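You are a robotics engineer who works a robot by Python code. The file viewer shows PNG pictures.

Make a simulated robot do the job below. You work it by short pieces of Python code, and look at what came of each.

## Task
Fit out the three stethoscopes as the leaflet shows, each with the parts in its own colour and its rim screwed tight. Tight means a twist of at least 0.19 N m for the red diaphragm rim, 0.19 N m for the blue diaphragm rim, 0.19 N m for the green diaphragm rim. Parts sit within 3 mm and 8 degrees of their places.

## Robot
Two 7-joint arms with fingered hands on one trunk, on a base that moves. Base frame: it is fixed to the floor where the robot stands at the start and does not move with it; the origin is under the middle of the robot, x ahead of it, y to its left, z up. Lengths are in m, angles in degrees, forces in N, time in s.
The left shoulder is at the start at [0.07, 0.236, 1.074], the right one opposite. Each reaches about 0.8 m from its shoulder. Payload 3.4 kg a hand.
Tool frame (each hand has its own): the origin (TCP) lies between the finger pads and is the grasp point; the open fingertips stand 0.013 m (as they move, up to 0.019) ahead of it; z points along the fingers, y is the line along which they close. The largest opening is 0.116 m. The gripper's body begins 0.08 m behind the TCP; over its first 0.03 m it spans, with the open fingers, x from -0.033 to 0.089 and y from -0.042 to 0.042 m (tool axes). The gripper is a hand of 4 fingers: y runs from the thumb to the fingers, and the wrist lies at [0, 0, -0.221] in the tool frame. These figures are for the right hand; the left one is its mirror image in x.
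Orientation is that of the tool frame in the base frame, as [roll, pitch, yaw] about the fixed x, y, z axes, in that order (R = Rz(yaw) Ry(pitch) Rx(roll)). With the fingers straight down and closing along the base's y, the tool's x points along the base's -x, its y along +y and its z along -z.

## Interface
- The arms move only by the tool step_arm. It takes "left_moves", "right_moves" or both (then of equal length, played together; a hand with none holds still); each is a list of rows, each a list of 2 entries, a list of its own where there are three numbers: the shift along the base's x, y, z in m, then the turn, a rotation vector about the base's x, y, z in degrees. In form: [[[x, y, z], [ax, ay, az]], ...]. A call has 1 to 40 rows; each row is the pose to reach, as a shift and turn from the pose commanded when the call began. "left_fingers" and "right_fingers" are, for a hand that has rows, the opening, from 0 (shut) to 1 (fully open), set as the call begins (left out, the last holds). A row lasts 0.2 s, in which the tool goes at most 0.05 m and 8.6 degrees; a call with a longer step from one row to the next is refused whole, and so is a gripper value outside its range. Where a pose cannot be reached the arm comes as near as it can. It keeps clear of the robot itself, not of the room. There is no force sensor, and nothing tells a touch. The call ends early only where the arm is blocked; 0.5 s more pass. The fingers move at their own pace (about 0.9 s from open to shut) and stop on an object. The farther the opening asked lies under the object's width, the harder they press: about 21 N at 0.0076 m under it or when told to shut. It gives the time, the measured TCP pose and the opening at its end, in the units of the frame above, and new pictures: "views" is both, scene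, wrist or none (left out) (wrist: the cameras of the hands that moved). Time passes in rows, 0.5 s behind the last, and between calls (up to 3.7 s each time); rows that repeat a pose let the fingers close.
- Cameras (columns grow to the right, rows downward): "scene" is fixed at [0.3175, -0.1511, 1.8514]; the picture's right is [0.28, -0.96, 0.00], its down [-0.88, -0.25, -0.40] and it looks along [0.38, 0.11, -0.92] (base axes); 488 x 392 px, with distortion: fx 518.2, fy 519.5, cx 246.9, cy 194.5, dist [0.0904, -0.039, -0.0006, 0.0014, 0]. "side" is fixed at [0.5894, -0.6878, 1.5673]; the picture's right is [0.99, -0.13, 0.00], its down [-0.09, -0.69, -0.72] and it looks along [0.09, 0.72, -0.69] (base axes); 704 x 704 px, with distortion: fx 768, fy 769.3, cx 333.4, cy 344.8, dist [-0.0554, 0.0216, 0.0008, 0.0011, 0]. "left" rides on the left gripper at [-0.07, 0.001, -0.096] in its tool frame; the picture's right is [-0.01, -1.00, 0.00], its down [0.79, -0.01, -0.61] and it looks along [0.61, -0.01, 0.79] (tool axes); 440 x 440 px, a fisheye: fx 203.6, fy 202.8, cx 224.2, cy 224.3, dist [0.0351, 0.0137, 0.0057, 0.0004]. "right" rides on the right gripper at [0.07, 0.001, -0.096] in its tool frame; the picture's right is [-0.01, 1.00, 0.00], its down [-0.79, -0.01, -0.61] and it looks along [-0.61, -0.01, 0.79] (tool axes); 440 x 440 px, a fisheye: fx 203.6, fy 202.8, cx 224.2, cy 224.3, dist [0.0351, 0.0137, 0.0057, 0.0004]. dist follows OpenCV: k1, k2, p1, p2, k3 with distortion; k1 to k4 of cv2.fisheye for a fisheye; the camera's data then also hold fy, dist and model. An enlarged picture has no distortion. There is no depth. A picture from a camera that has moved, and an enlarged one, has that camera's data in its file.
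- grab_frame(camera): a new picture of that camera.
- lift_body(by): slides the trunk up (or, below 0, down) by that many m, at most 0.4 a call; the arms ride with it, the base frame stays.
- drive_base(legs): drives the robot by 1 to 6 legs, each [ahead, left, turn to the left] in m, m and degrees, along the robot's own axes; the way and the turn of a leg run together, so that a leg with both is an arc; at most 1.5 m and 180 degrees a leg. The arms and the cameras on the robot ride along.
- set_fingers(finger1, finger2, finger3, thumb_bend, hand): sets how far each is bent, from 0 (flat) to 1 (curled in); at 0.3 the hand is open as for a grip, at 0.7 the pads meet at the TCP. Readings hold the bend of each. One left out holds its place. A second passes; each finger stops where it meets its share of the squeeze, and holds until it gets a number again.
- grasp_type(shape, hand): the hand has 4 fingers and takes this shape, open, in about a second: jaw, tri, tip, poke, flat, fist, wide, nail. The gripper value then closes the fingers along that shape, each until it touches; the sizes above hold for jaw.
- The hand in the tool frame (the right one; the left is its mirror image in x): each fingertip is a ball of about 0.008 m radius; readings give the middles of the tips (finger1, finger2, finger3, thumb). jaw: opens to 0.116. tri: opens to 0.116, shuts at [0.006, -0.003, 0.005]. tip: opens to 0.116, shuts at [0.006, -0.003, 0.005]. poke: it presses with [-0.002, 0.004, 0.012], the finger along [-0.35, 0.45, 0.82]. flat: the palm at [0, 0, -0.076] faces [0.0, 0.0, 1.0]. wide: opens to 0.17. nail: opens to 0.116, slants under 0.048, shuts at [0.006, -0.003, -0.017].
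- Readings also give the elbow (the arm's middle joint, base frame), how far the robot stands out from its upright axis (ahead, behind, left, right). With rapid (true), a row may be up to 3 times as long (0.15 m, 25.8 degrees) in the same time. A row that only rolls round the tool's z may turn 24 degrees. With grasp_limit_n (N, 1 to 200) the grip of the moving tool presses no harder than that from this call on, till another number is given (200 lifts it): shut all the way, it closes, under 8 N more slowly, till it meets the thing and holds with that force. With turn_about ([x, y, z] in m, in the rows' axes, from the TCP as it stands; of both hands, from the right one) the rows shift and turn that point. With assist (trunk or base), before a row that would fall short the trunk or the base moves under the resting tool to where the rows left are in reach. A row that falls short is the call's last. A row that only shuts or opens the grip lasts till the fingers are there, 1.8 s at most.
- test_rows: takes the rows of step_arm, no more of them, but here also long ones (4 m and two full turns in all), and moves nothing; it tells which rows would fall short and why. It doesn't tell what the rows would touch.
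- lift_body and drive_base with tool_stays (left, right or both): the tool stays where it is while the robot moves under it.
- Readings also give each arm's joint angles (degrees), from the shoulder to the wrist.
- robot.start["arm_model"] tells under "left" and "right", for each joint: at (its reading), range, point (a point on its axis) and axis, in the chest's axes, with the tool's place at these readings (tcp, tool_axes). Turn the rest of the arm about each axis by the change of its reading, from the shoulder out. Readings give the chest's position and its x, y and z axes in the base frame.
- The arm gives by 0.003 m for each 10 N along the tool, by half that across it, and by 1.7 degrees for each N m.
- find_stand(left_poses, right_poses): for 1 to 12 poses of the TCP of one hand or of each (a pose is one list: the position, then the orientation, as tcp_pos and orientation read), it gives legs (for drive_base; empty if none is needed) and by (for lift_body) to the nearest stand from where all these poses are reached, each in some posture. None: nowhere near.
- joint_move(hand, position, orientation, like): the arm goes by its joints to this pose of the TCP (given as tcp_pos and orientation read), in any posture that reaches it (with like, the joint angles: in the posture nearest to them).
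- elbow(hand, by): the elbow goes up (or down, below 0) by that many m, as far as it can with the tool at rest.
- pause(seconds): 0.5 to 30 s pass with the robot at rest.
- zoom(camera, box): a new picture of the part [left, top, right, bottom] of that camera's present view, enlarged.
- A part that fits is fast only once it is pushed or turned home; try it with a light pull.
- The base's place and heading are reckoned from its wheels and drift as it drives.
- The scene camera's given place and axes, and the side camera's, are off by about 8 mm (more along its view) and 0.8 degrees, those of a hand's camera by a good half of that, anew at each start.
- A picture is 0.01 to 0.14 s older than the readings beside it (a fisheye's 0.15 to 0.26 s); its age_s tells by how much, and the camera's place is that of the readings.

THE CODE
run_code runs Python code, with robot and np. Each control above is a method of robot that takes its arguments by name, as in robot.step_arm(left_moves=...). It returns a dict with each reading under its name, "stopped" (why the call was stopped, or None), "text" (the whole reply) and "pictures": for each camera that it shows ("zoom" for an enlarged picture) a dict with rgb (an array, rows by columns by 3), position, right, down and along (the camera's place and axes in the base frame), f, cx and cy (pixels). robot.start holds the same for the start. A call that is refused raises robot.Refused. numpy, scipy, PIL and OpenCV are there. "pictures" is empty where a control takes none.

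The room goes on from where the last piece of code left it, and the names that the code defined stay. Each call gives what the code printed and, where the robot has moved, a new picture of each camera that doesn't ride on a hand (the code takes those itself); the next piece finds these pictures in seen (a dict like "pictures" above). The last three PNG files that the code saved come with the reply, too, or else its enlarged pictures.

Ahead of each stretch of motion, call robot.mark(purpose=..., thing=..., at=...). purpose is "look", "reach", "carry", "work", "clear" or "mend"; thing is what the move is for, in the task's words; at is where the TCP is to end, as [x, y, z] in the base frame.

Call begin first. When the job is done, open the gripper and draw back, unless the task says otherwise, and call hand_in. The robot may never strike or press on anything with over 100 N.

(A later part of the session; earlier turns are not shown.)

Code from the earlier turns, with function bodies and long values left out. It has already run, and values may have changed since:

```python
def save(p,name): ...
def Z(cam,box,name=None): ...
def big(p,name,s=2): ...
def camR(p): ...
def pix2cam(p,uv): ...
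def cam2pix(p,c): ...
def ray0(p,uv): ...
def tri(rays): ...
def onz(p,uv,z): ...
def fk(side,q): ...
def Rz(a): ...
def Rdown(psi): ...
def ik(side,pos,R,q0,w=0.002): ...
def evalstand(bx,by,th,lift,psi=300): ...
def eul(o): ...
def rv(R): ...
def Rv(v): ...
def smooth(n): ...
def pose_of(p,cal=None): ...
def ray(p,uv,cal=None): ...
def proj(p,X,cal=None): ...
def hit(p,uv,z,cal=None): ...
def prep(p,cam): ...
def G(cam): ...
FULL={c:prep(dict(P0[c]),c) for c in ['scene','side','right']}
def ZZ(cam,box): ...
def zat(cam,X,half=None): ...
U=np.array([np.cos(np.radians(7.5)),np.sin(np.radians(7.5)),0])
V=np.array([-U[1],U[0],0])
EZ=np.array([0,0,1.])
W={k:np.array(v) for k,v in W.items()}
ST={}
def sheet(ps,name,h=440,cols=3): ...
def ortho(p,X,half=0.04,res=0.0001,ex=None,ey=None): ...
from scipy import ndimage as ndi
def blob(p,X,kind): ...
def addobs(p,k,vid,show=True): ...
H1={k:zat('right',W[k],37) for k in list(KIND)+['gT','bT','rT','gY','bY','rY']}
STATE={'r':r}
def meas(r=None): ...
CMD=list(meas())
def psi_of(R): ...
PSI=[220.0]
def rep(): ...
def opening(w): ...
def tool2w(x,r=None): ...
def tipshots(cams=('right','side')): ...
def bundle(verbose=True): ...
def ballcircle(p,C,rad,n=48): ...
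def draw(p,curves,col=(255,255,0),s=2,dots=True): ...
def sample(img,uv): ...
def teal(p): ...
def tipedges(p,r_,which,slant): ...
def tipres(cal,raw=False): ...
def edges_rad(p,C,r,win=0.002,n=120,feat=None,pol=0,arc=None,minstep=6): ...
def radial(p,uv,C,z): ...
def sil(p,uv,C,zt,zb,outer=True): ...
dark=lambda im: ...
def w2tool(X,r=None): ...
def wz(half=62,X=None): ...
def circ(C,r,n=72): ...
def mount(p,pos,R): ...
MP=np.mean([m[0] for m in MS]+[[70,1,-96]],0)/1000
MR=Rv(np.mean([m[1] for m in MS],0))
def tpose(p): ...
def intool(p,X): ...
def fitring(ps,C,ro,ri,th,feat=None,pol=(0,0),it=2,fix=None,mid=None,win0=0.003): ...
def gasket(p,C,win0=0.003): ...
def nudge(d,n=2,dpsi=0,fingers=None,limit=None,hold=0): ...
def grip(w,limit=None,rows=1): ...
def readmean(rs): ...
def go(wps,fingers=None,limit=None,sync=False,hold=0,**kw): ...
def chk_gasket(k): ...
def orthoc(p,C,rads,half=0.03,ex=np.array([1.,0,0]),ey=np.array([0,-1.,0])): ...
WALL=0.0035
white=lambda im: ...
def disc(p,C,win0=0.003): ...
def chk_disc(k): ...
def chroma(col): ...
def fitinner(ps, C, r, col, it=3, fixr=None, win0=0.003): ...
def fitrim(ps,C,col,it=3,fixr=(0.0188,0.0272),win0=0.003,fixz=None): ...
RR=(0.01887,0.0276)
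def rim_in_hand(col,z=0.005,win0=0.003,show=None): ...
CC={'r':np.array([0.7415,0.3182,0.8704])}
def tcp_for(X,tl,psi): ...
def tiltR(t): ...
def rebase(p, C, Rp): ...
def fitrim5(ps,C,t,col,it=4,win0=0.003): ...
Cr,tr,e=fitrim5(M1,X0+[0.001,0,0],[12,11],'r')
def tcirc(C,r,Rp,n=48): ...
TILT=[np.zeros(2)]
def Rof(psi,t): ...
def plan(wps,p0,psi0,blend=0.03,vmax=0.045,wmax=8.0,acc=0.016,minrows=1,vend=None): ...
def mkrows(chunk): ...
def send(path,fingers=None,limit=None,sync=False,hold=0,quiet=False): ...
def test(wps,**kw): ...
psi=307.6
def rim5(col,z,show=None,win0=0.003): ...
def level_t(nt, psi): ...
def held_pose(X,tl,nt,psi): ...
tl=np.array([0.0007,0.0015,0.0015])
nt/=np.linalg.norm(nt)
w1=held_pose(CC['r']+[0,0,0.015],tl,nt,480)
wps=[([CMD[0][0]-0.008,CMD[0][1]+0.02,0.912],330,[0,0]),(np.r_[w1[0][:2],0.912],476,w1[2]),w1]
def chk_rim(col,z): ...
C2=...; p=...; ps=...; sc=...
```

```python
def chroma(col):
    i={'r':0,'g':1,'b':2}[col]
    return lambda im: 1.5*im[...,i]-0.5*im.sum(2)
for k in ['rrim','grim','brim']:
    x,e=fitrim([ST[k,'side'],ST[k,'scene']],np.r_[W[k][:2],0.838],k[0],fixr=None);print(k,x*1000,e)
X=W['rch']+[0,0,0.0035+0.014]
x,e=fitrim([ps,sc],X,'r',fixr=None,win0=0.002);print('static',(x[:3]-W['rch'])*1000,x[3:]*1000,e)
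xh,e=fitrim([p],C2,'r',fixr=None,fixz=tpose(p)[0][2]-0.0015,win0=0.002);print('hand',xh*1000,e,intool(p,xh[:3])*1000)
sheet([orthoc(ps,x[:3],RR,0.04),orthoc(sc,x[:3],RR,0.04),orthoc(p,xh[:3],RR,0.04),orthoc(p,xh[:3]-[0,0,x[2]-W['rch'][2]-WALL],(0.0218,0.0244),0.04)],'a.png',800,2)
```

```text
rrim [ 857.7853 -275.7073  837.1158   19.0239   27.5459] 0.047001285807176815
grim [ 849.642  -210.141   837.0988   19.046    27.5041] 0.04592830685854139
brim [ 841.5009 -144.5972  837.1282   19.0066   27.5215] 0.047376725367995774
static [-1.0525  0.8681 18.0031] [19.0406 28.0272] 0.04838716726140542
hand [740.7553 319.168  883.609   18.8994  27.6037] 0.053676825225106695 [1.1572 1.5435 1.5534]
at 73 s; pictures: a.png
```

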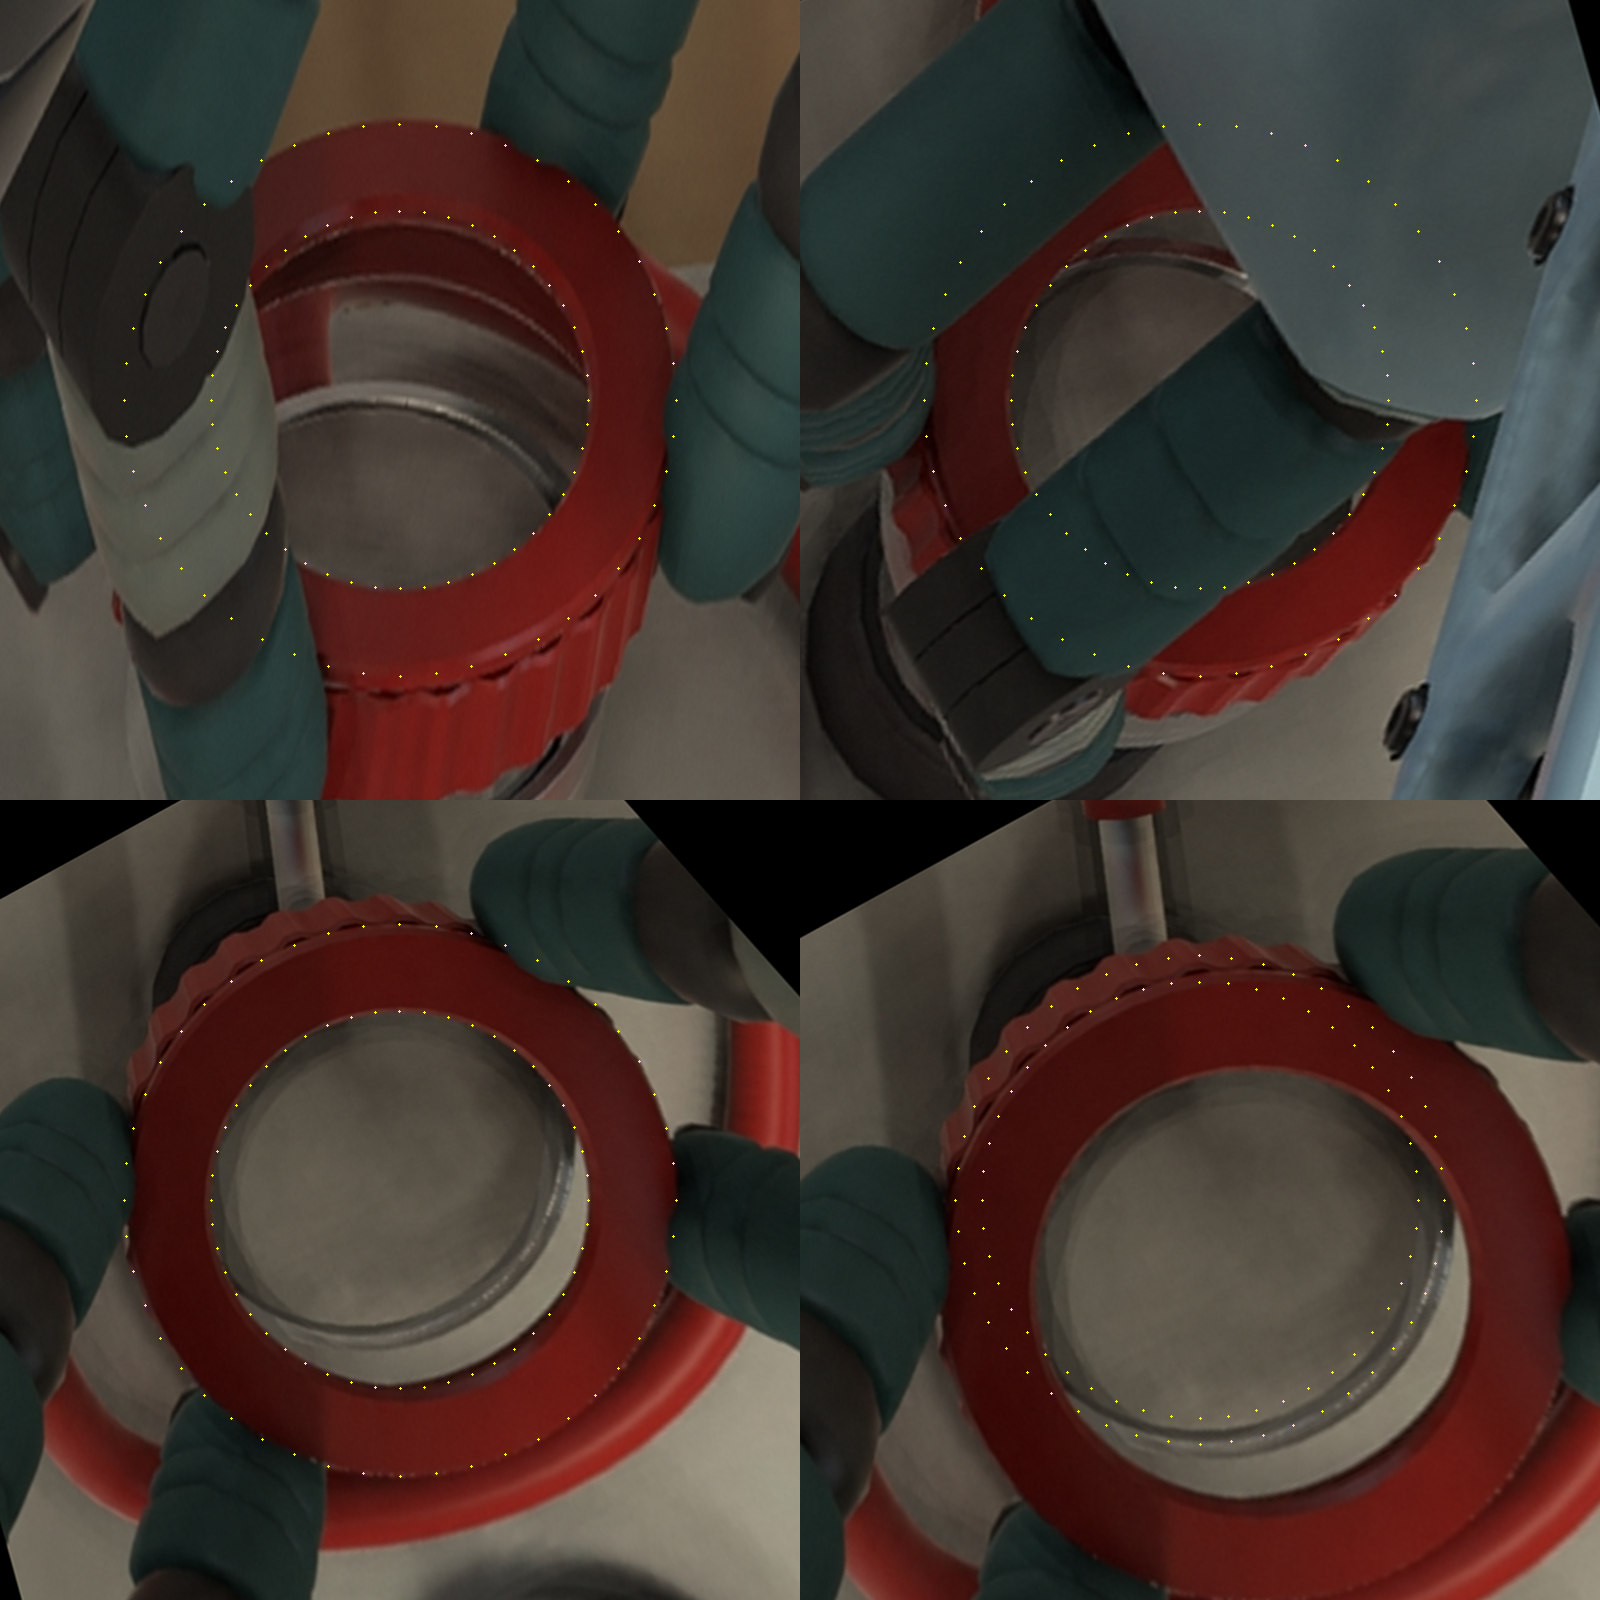

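```python
RR=(0.01902,0.02752)
def rim_static(col,z0,cams=('side','scene'),show=None,fixxy=False):
    k=col+'ch'; ps=[zat(c,W[k],{'side':40,'scene':28}[c]) for c in cams]
    x,e=fitrim(ps,W[k]+[0,0,WALL+z0],col,fixr=None if len(ps)>1 else RR,win0=0.0025); d=(x[:3]-W[k]-[0,0,WALL])*1000
    xs,e2=fitrim(ps[:1],W[k]+[0,0,WALL+z0],col,fixr=None,fixz=W[k][2]+WALL+z0,win0=0.004)
    o=pose_of(ps[0])[0]; v=W[k]-o; hv=v[:2]/np.linalg.norm(v[:2]); sl=np.linalg.norm(v[:2])/-v[2]
    print('rim over wall top',d.round(2),'r',(x[3:]*1000).round(2),'res %.2f'%e,'| side only, if centred: h=%.2f'%((z0+(xs[:2]-W[k][:2])@hv/sl)*1000),'lat %.2f'%((xs[:2]-W[k][:2])@[hv[1],-hv[0]]*1000))
    if show: sheet([draw(q,[circ(x[:3],r,36) for r in RR],s=1) for q in ps],show,700,2)
    return d,ps
robot.mark(purpose='carry',thing='red diaphragm rim onto the thread',at=(CMD[0]+[0.0011,-0.001,-0.009]).tolist())
c=CMD[0].copy();d=np.array([0.0011,-0.00095,0])
send([(c+d+[0,0,-z],PSI[0]) for z in (0.002,0.0045,0.007,0.009)])
d,pp_=rim_static('r',0.006,show='a.png');p,C2,tl2,nt2=rim5('r',0.0015,'b.png',0.002)
print(np.array(STATE['r']['right_fingertips'])*1000)
```

```text
t 74.7 tcp [0.7397 0.3165 0.8758] err mm [-1.9  0.6 -2. ] rot [-0.04 -0.14 -0.3 ] w 0.0407 q [  66.   18.  -67.   56. -119.   88. -136.] elb [0.62 0.02 1.12]
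rim over wall top [-0.14 -0.73  5.39] r [19.1 27.9] res 0.05 | side only, if centred: h=4.98 lat -0.08
rim tool [0.87 1.61 2.12] normal in tool (deg) [0.8 1.4] res 0.04
[[ 18.6  29.8   4.2]
 [-18.7  29.2   5.5]
 [-18.7 -26.4   4.2]
 [ 19.4 -26.8   3.6]]
at 75 s; pictures: scene, side, a.png, b.png
```

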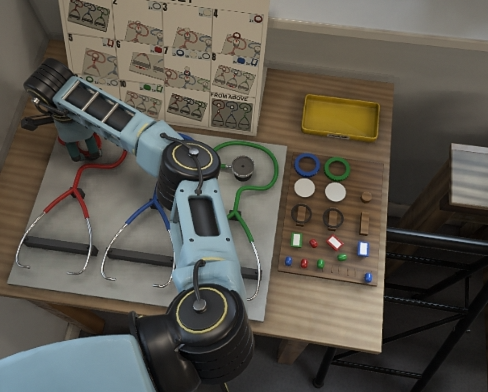

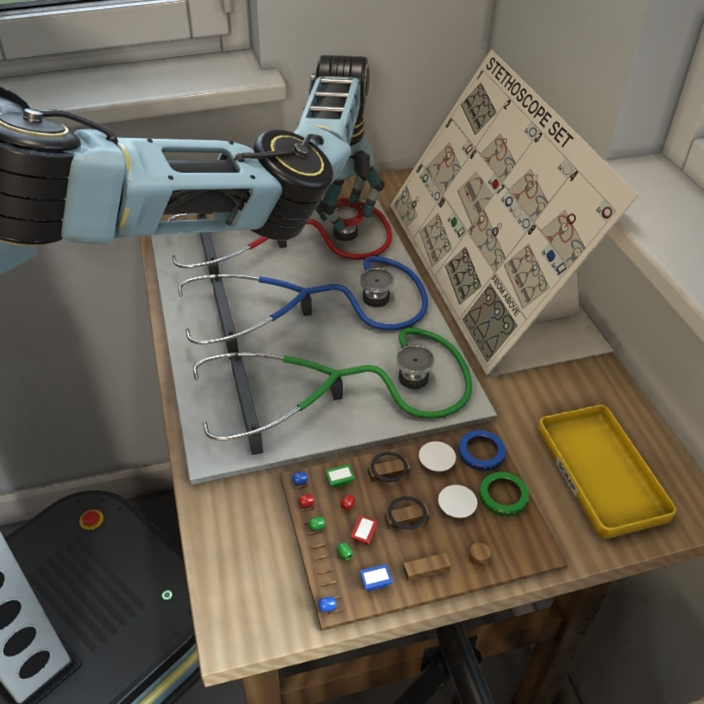

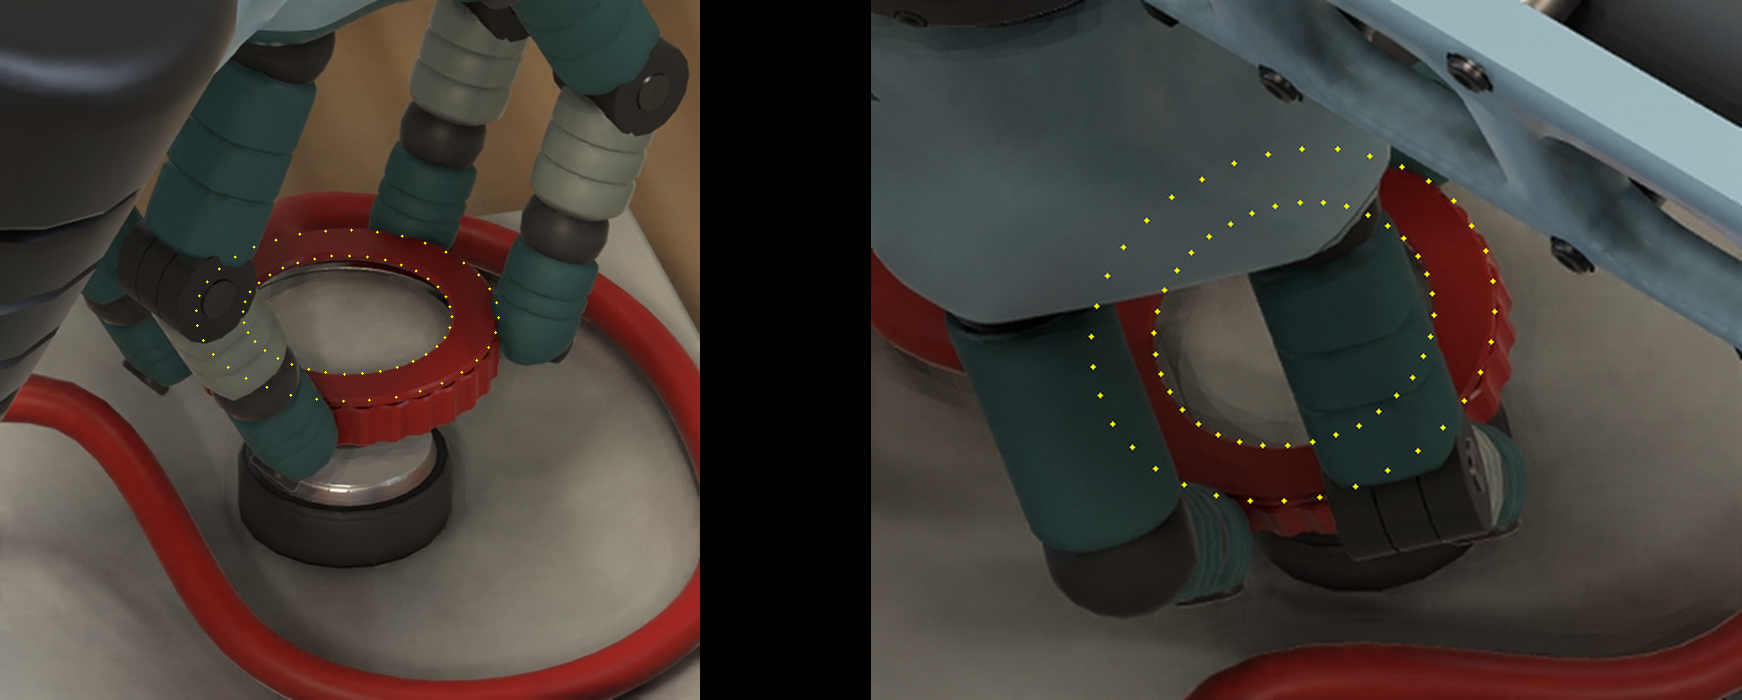

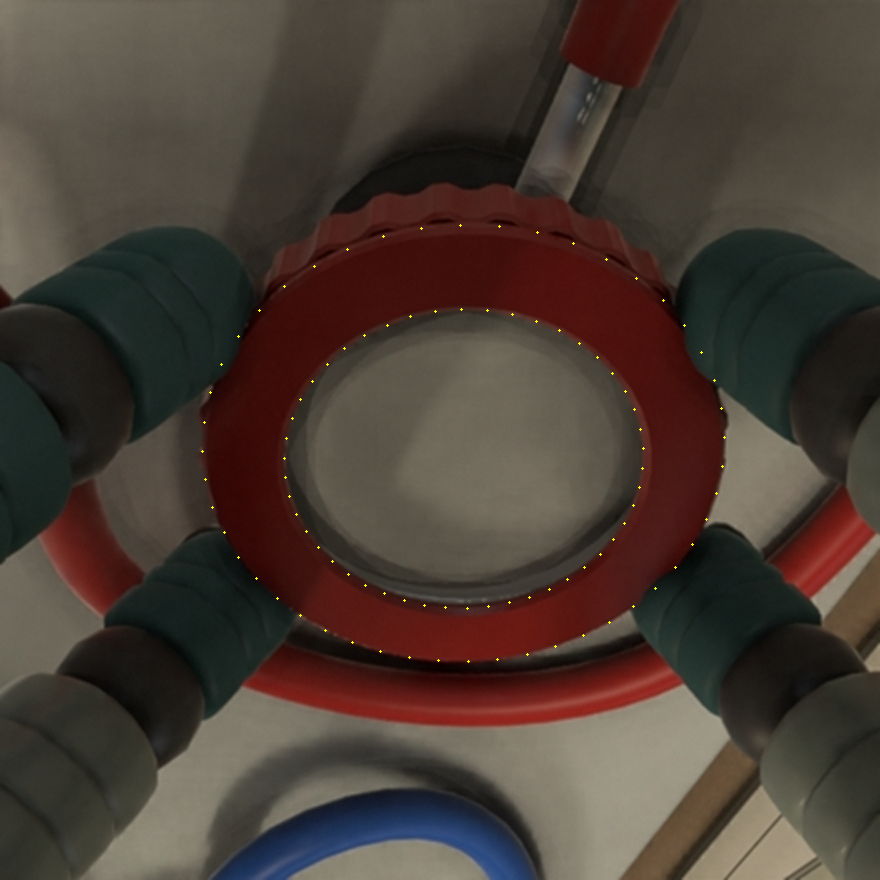

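```python
nudge([0,0.0003,-0.0025],n=2)
d,pp_=rim_static('r',0.004,show='a.png');p,C2,tl2,nt2=rim5('r',0.0015,'b.png',0.002)
print(np.array(STATE['r']['right_fingertips'])*1000)
```

```text
t 75.4 tcp [0.7406 0.3157 0.8739] err mm [-1.  -0.5 -1.4] rot [ 0.14 -0.04 -0.2 ] w 0.0407 q [  66.   17.  -67.   55. -119.   88. -136.] elb [0.62 0.03 1.11]
rim over wall top [-0.04 -0.25  3.98] r [19.16 27.44] res 0.05 | side only, if centred: h=3.89 lat 0.01
rim tool [0.83 1.68 1.87] normal in tool (deg) [0.7 2. ] res 0.02
[[ 18.6  29.8   4.2]
 [-18.7  29.2   5.5]
 [-18.7 -26.4   4.2]
 [ 19.4 -26.8   3.6]]
at 75 s; pictures: scene, side, a.png, b.png
```

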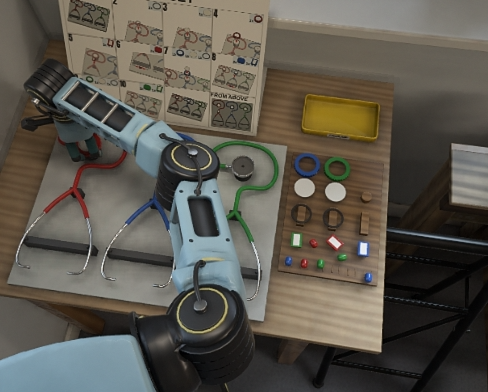

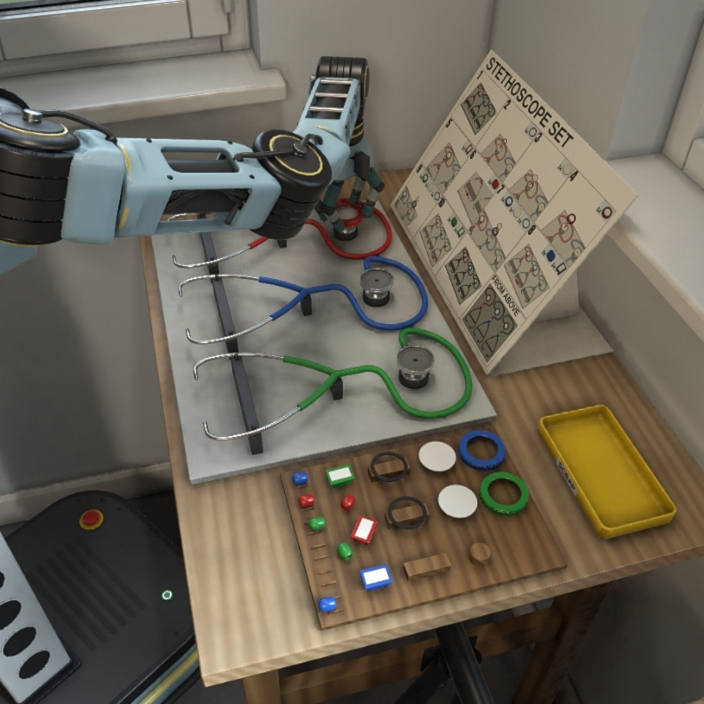

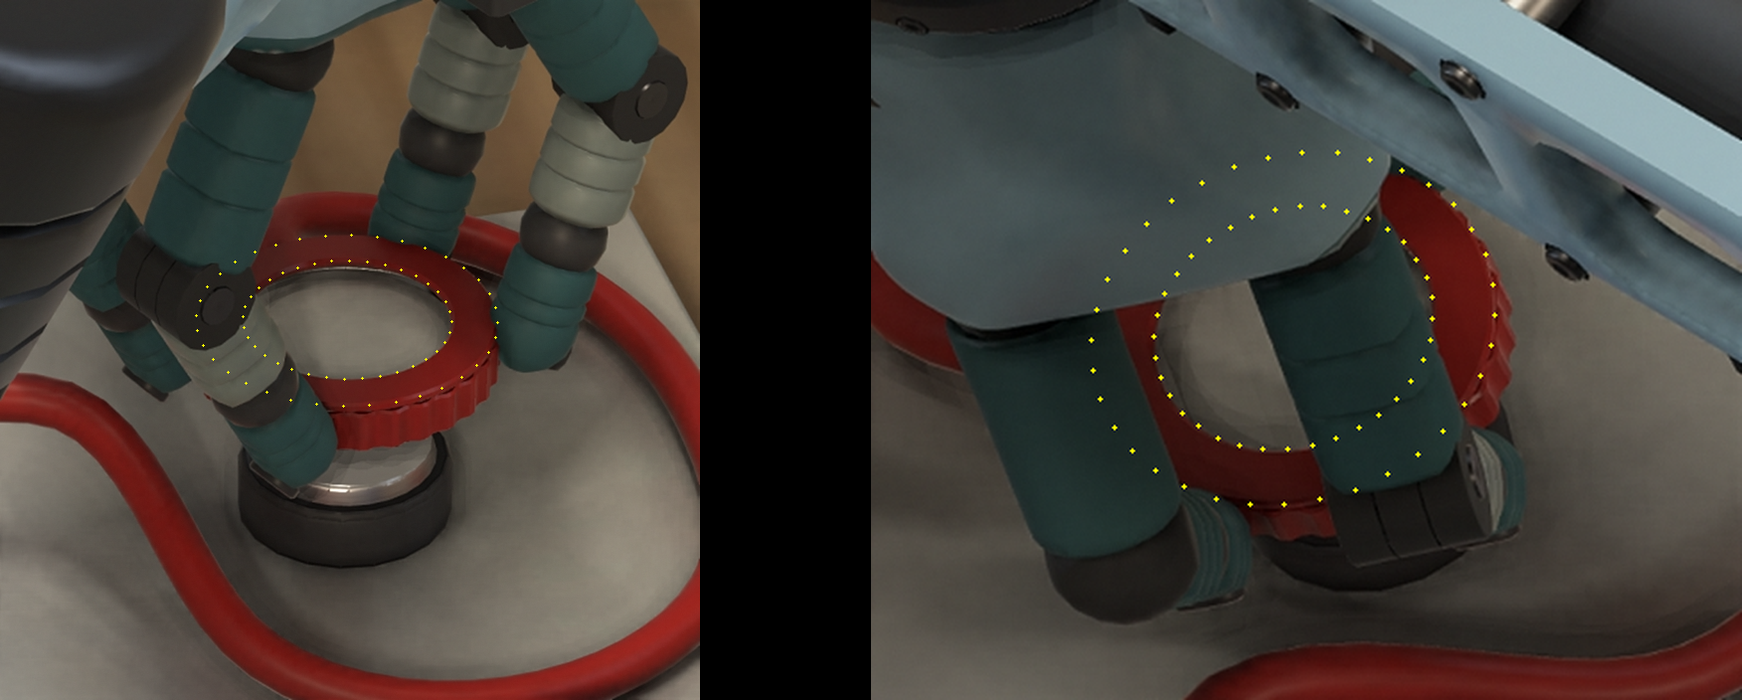

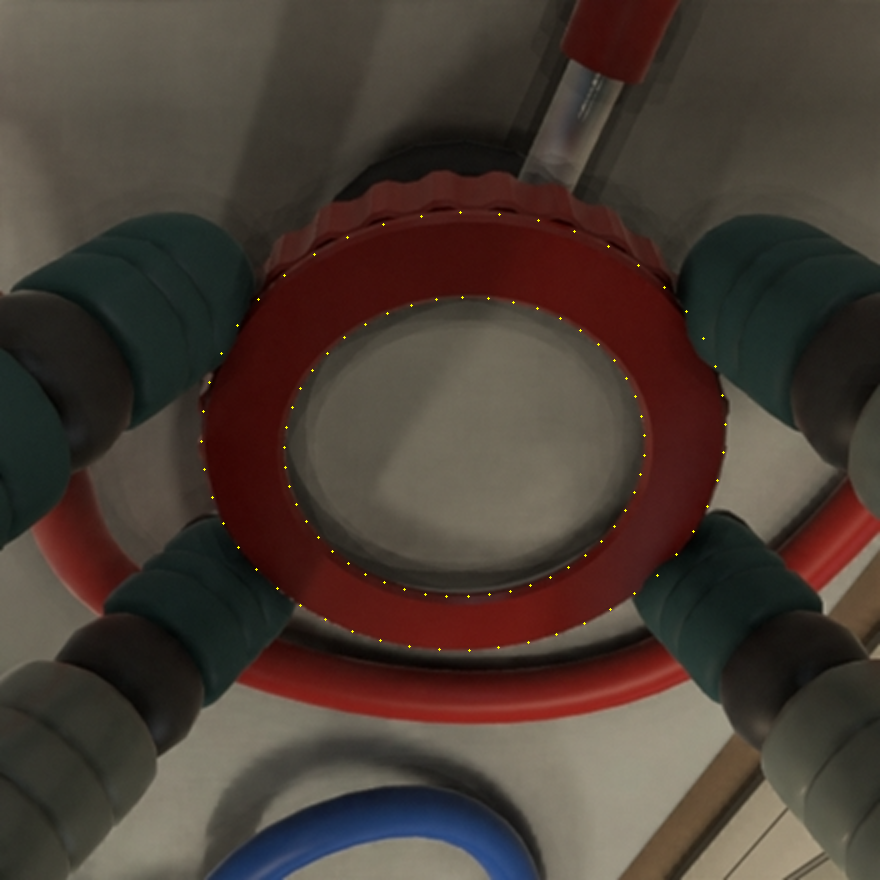

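```python
ims=[]
for dz in (-0.012,-0.016):
    X=W['gch']+[0,0,WALL+dz]+V*0.035
    ims+=[orthoc(q,X,(0.0001,),0.025,-V,-U) for q in (ST['gch','scene'],ST['gch','side'],H1['gch'])]
sheet(ims,'a.png',500,3)
```

```text
at 75 s; pictures: a.png
```

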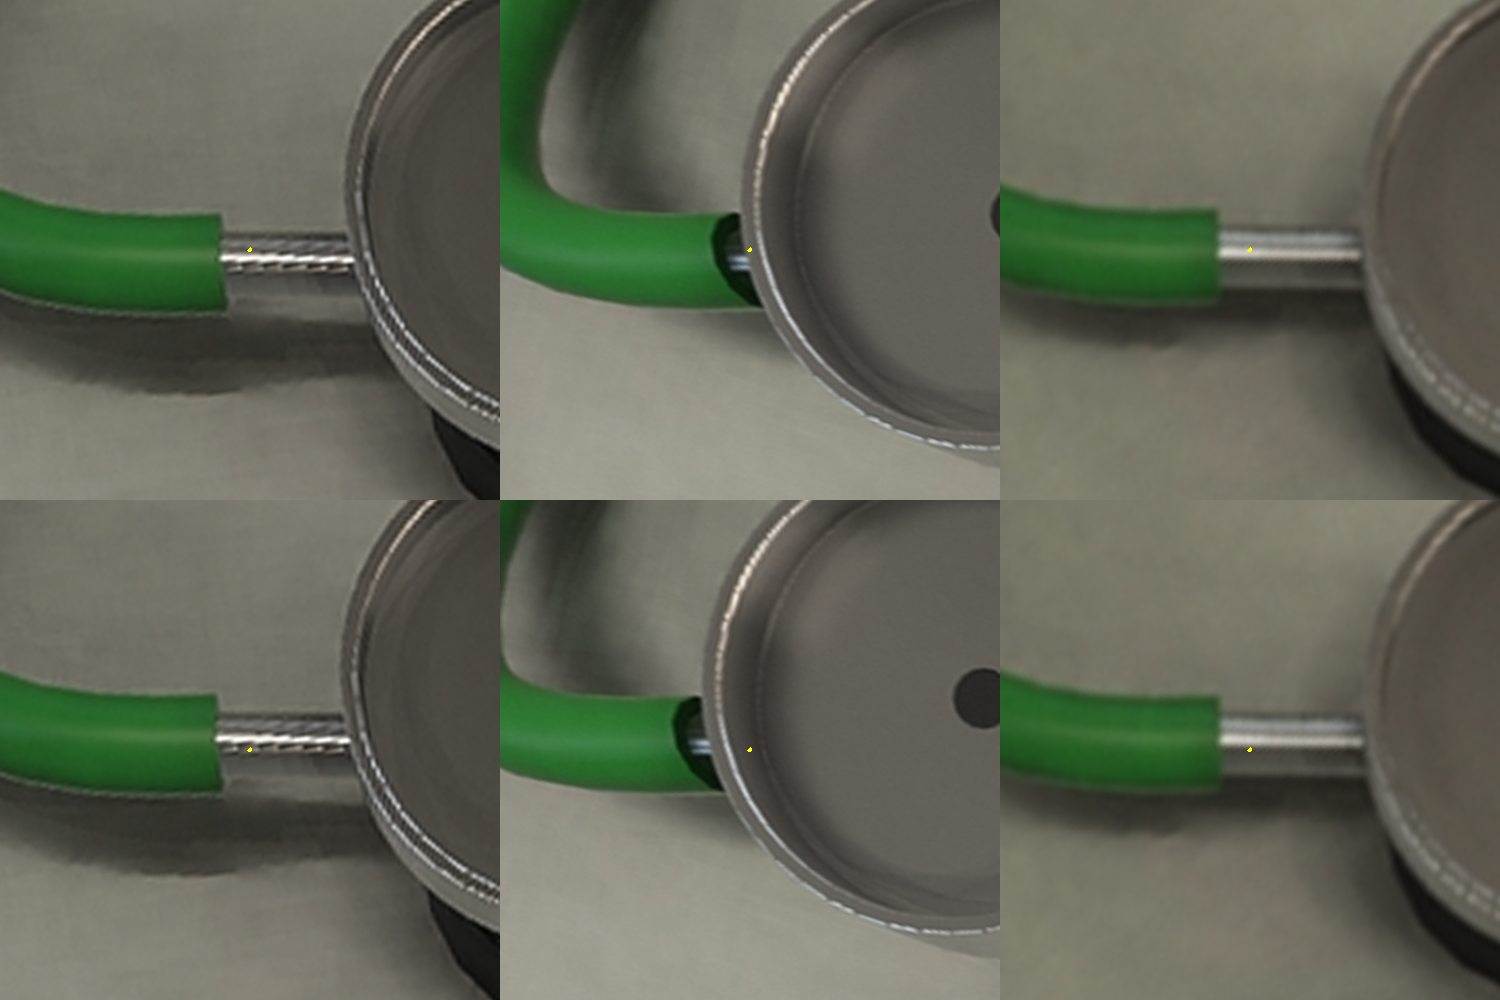

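```python
u0,v0=cam2pix(FULL['right'],((np.array([0,0,0.004])-MP)@MR)[None])[0]; HBOX=[u0-72,v0-72,u0+72,v0+72]
def hz(): return ZZ('right',HBOX)
def screw(ang,Xc,dz=0.0,step=8.0):
    n=int(np.ceil(abs(ang)/step)); p0=CMD[0].copy(); ps=PSI[0]; t0=np.r_[TILT[0],0]; path=[]
    for i in range(1,n+1):
        a=-ang*i/n; q=np.r_[Xc[:2],0]+Rz(a)@(p0-np.r_[Xc[:2],0])+[0,0,dz*i/n]; path.append((q,ps+a,(Rz(a)@t0)[:2]))
    return send(path)
def knurl(p,tl,nt):
    # phase of the knurl teeth, in the tool frame, along the side that the hand camera sees
    t,R=tpose(p); th=np.radians(np.arange(-42,42,0.25)); out=[]
    for dz in (0.003,0.0045,0.006,0.0075):
        P_=np.array(tl)+np.c_[0.0277*np.cos(th),0.0277*np.sin(th),dz+0*th]; P_[:,2]+= (P_[:,:2]-tl[:2])@nt[:2]
        out.append(sample(p['rgb'].astype(float).max(2),proj(p,t+P_@R.T)))
    g=np.mean(out,0); g=g/ndi.gaussian_filter1d(g,40)-1; return th,g
Xc=CMD[0]+CMD[1]@np.array([0.0008,0.0016,0.0019]);print(Xc)
K0=hz()
robot.mark(purpose='work',thing='screw the red diaphragm rim tight',at=CMD[0].tolist())
screw(104,Xc,-0.0005)
d,pp_=rim_static('r',0.0035,cams=('side',));K1=hz();p,C2,tl2,nt2=rim5('r',0.0015,None,0.002)
print(np.array(STATE['r']['right_fingertips'])*1000)
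sheet([K0,K1,pp_[0]],'a.png',660,3)
```

```text
[0.7426 0.3177 0.8735]
t 78.5 tcp [0.7398 0.3193 0.8753] err mm [-1.6  0.2  0.5] rot [-0.19 -0.06  0.  ] w 0.0407 q [  64.   11.  -57.   48. -128.   92.  -37.] elb [0.6  0.05 1.11]
rim over wall top [-0.48 -2.98  5.37] r [19.02 27.52] res 0.07 | side only, if centred: h=3.46 lat -0.00
rim tool [0.93 1.39 1.8 ] normal in tool (deg) [0.5 1.9] res 0.04
[[ 18.6  29.8   4.2]
 [-18.7  29.2   5.5]
 [-18.7 -26.4   4.2]
 [ 19.4 -26.8   3.6]]
at 79 s; pictures: scene, side, a.png
```

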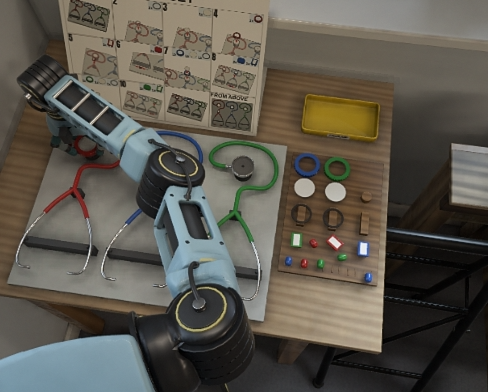

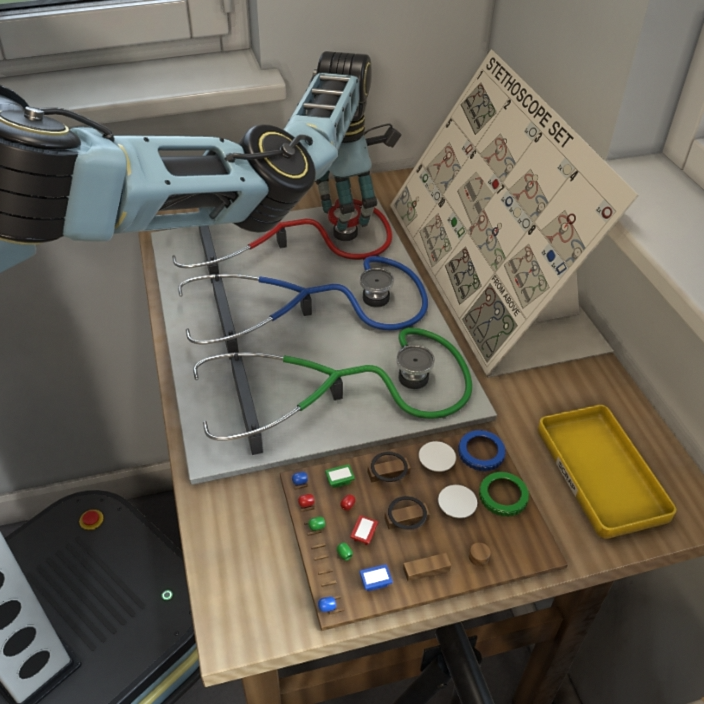

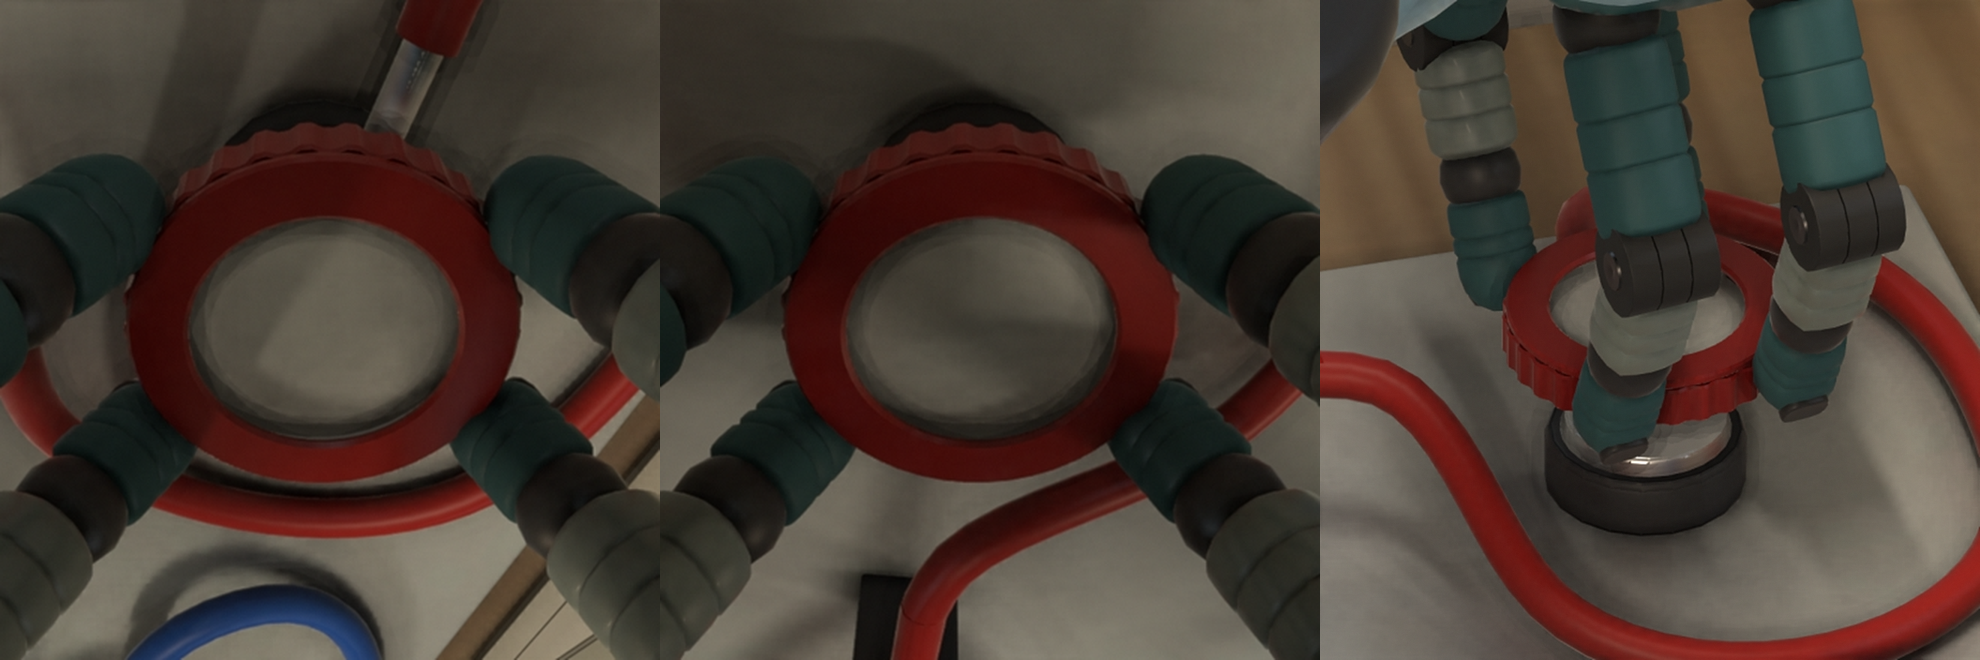

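```python
screw(192,Xc,-0.0008)
d,pp_=rim_static('r',0.003,cams=('side',));K2=hz();p,C2,tl2,nt2=rim5('r',0.0015,None,0.002)
print(np.array(STATE['r']['right_fingertips'])*1000)
sheet([K1,K2,pp_[0]],'a.png',660,3)
```

```text
t 83.9 tcp [0.7419 0.317  0.873 ] err mm [-1.7  0.9 -1. ] rot [ 0.1   0.01 -0.2 ] w 0.0399 q [  56.    9.  -39.   53. -143.   96.  150.] elb [0.59 0.04 1.08]
rim over wall top [-0.01 -0.63  3.29] r [19.02 27.52] res 0.05 | side only, if centred: h=2.99 lat 0.07
rim tool [0.86 1.82 1.99] normal in tool (deg) [0.8 2.1] res 0.05
[[ 19.3  31.4   3.9]
 [-18.7  29.2   5.5]
 [-18.7 -26.4   4.2]
 [ 19.4 -26.8   3.6]]
at 84 s; pictures: scene, side, a.png
```

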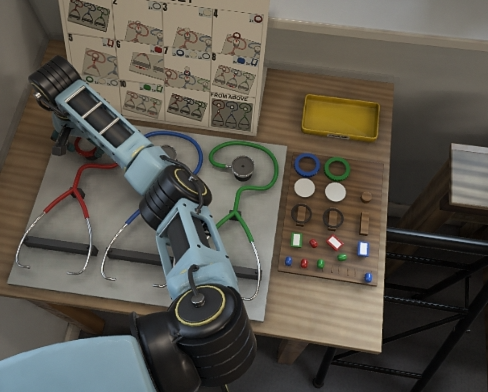

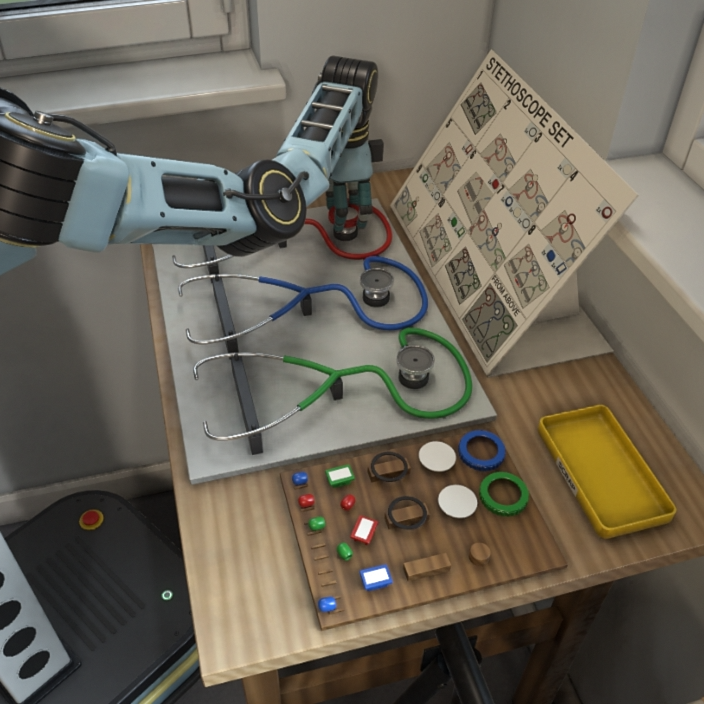

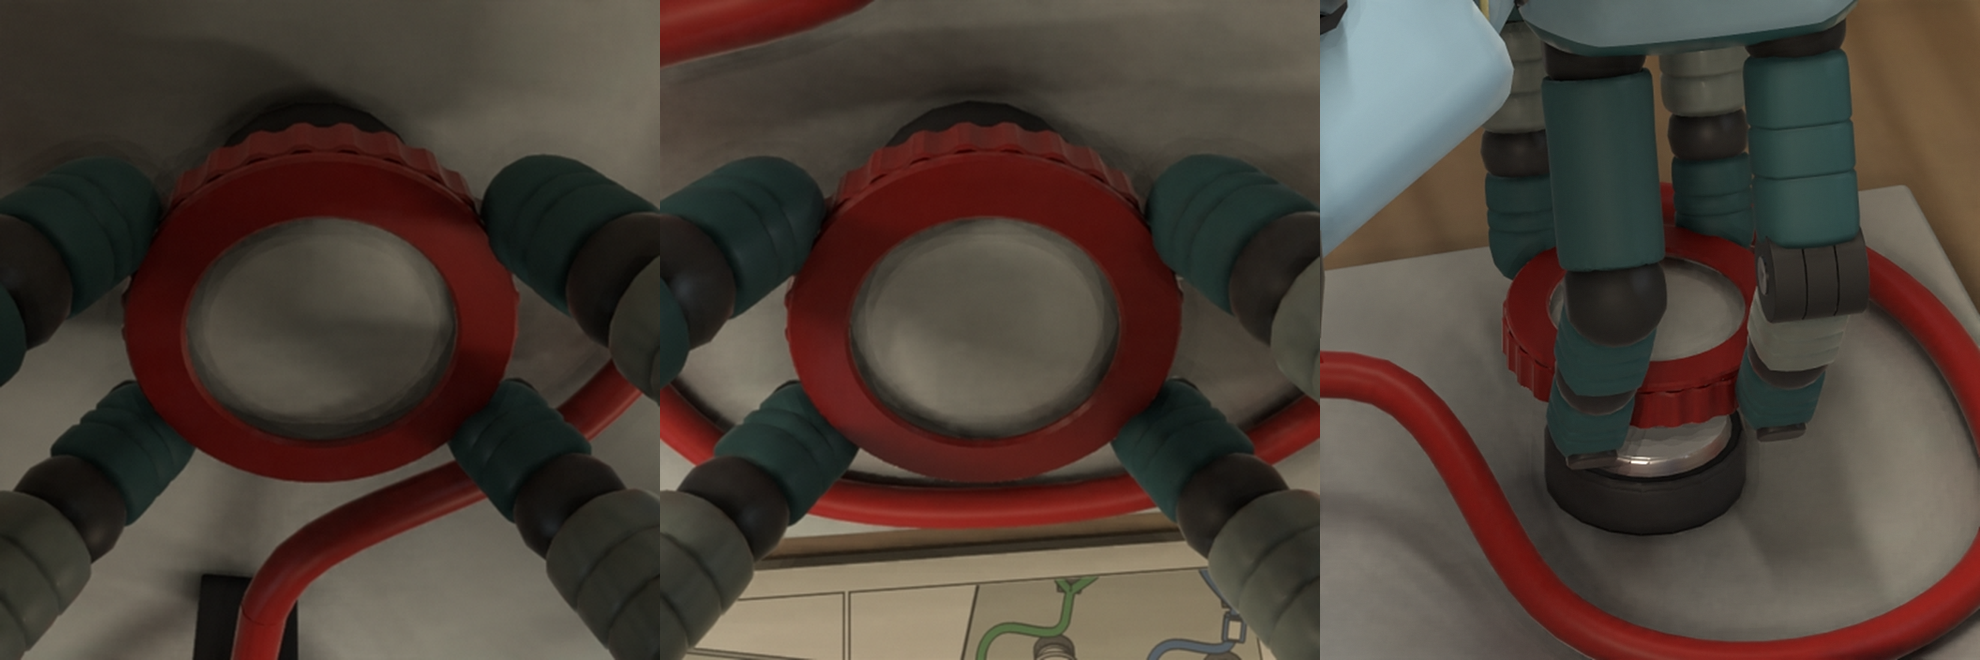

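```python
def roll(ang,step=22.0,fingers=None,dz=0.0):
    n=int(np.ceil(abs(ang)/step))+1; s=np.r_[0.5,np.ones(n-2),0.5] if n>2 else np.ones(n); s=np.cumsum(s)/s.sum()
    return send([(CMD[0]+[0,0,dz*f],PSI[0]+ang*f,np.zeros(2)) for f in s],fingers)
def regrip(Xc,h,col,back,limit=8):
    z=CC[col][2]+h+0.0025
    send([(CMD[0]*0.5+0.5*np.r_[Xc[:2],z],PSI[0],TILT[0]*0.5),(np.r_[Xc[:2],z],PSI[0],np.zeros(2))],fingers=opening(0.056))
    roll(back)
    p,C2,tl2,nt2=rim5(col,0.0025,None,0.002)
    return tl2
tl2=regrip(Xc,0.003,'r',300)
d,pp_=rim_static('r',0.003,show='a.png')
```

```text
t 84.9 tcp [0.743  0.3183 0.874 ] err mm [ 0.4  0.6 -1.9] rot [ 0.29  0.22 -0.3 ] w 0.0569 q [  57.    8.  -40.   50. -143.   97.  150.] elb [0.59 0.05 1.08]
t 88.6 tcp [0.7434 0.3184 0.8744] err mm [ 0.8  0.7 -1.5] rot [-0.05 -0.28 -0.1 ] w 0.0565 q [  70.   16.  -73.   50. -112.   86. -142.] elb [0.62 0.04 1.13]
rim tool [ 0.67 -0.42  2.67] normal in tool (deg) [0.5 0.3] res 0.01
rim over wall top [-0.14 -1.07  3.98] r [19.43 27.13] res 0.05 | side only, if centred: h=3.16 lat -0.00
at 89 s; pictures: scene, side, a.png
```

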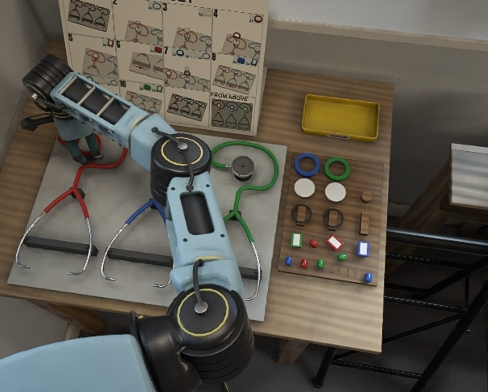

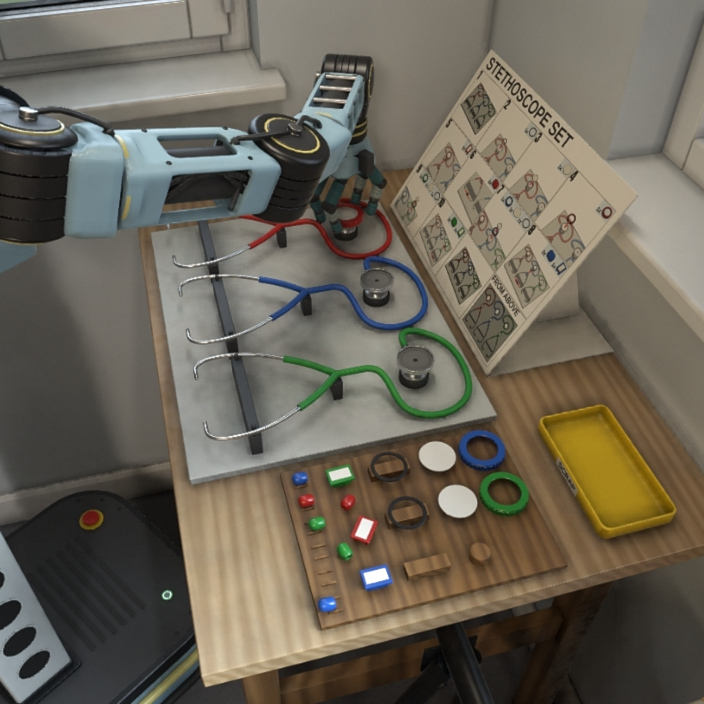

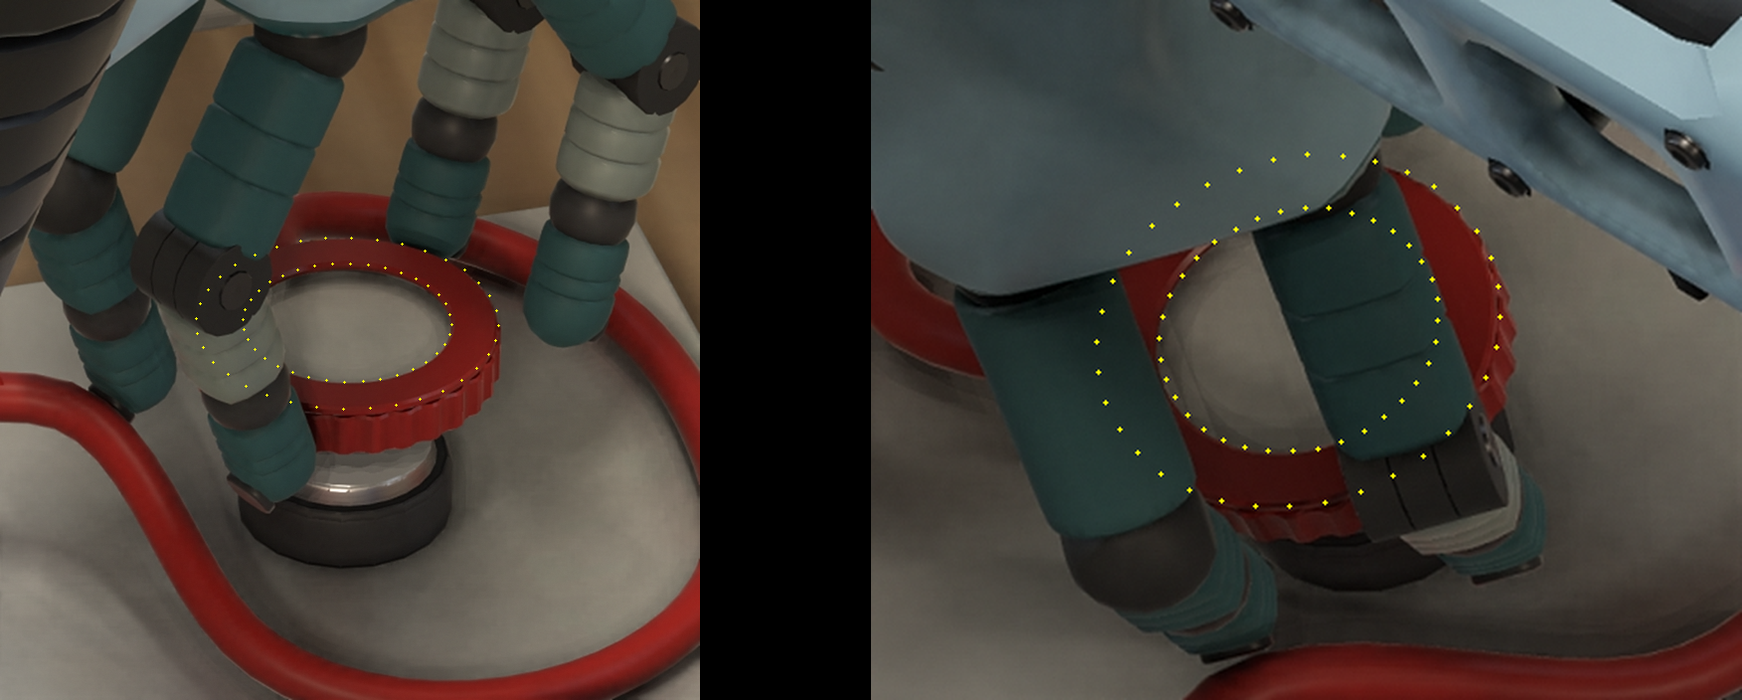

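```python
def slip(pa,pb,tl):
    # turn of the rim in the hand between two pictures, from the knurl (ambiguous by one tooth)
    nt=np.zeros(3); th,a=knurl(pa,tl,nt); th,b=knurl(pb,tl,nt); 
    sh=np.arange(-30,31); c=[np.corrcoef(a[40:-40],np.roll(b,-s)[40:-40])[0,1] for s in sh]; j=int(np.argmax(c))
    return sh[j]*0.25,round(c[j],2)
def stroke(col,ang,K,tl,dz,h):
    roll(-ang,step=15,dz=dz); Kn=hz()
    d,pp_=rim_static(col,h,cams=('side',)); print('slip',slip(K,Kn,tl),np.round(np.array(STATE['r']['right_fingertips'])*1000,1).tolist())
    return Kn,pp_[0]
grip(0,6)
p,C2,tl2,nt2=rim5('r',0.0025,None,0.002);Ka=hz()
Kb,s1=stroke('r',105,Ka,tl2,-0.0008,0.0027)
sheet([Ka,Kb,s1],'a.png',660,3)
```

```text
t 89.8 tcp [0.743  0.3183 0.8743] err mm [ 0.4  0.6 -1.6] rot [ 0.   -0.36 -0.2 ] w 0.0417 q [  70.   16.  -73.   50. -112.   86. -142.] elb [0.62 0.04 1.13]
[[ 18.8  28.4   3.8]
 [-19.9  26.9   4.4]
 [-18.7 -28.6   4.8]
 [ 18.6 -28.8   4.9]] None
rim tool [ 0.45 -0.9   2.41] normal in tool (deg) [0.4 0.2] res 0.04
t 92.0 tcp [0.7417 0.3178 0.8737] err mm [-0.9  0.1 -1.4] rot [-0.19 -0.07  0.  ] w 0.0409 q [  67.   15.  -66.   50. -118.   89.  -38.] elb [0.62 0.04 1.12]
rim over wall top [-0.31 -2.19  3.97] r [19.02 27.52] res 0.05 | side only, if centred: h=2.53 lat 0.04
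slip (np.float64(1.75), np.float64(0.33)) [[19.1, 28.4, 4.7], [-18.7, 27.6, 5.8], [-19.6, -28.7, 4.0], [18.6, -28.8, 4.9]]
at 92 s; pictures: scene, side, a.png
```

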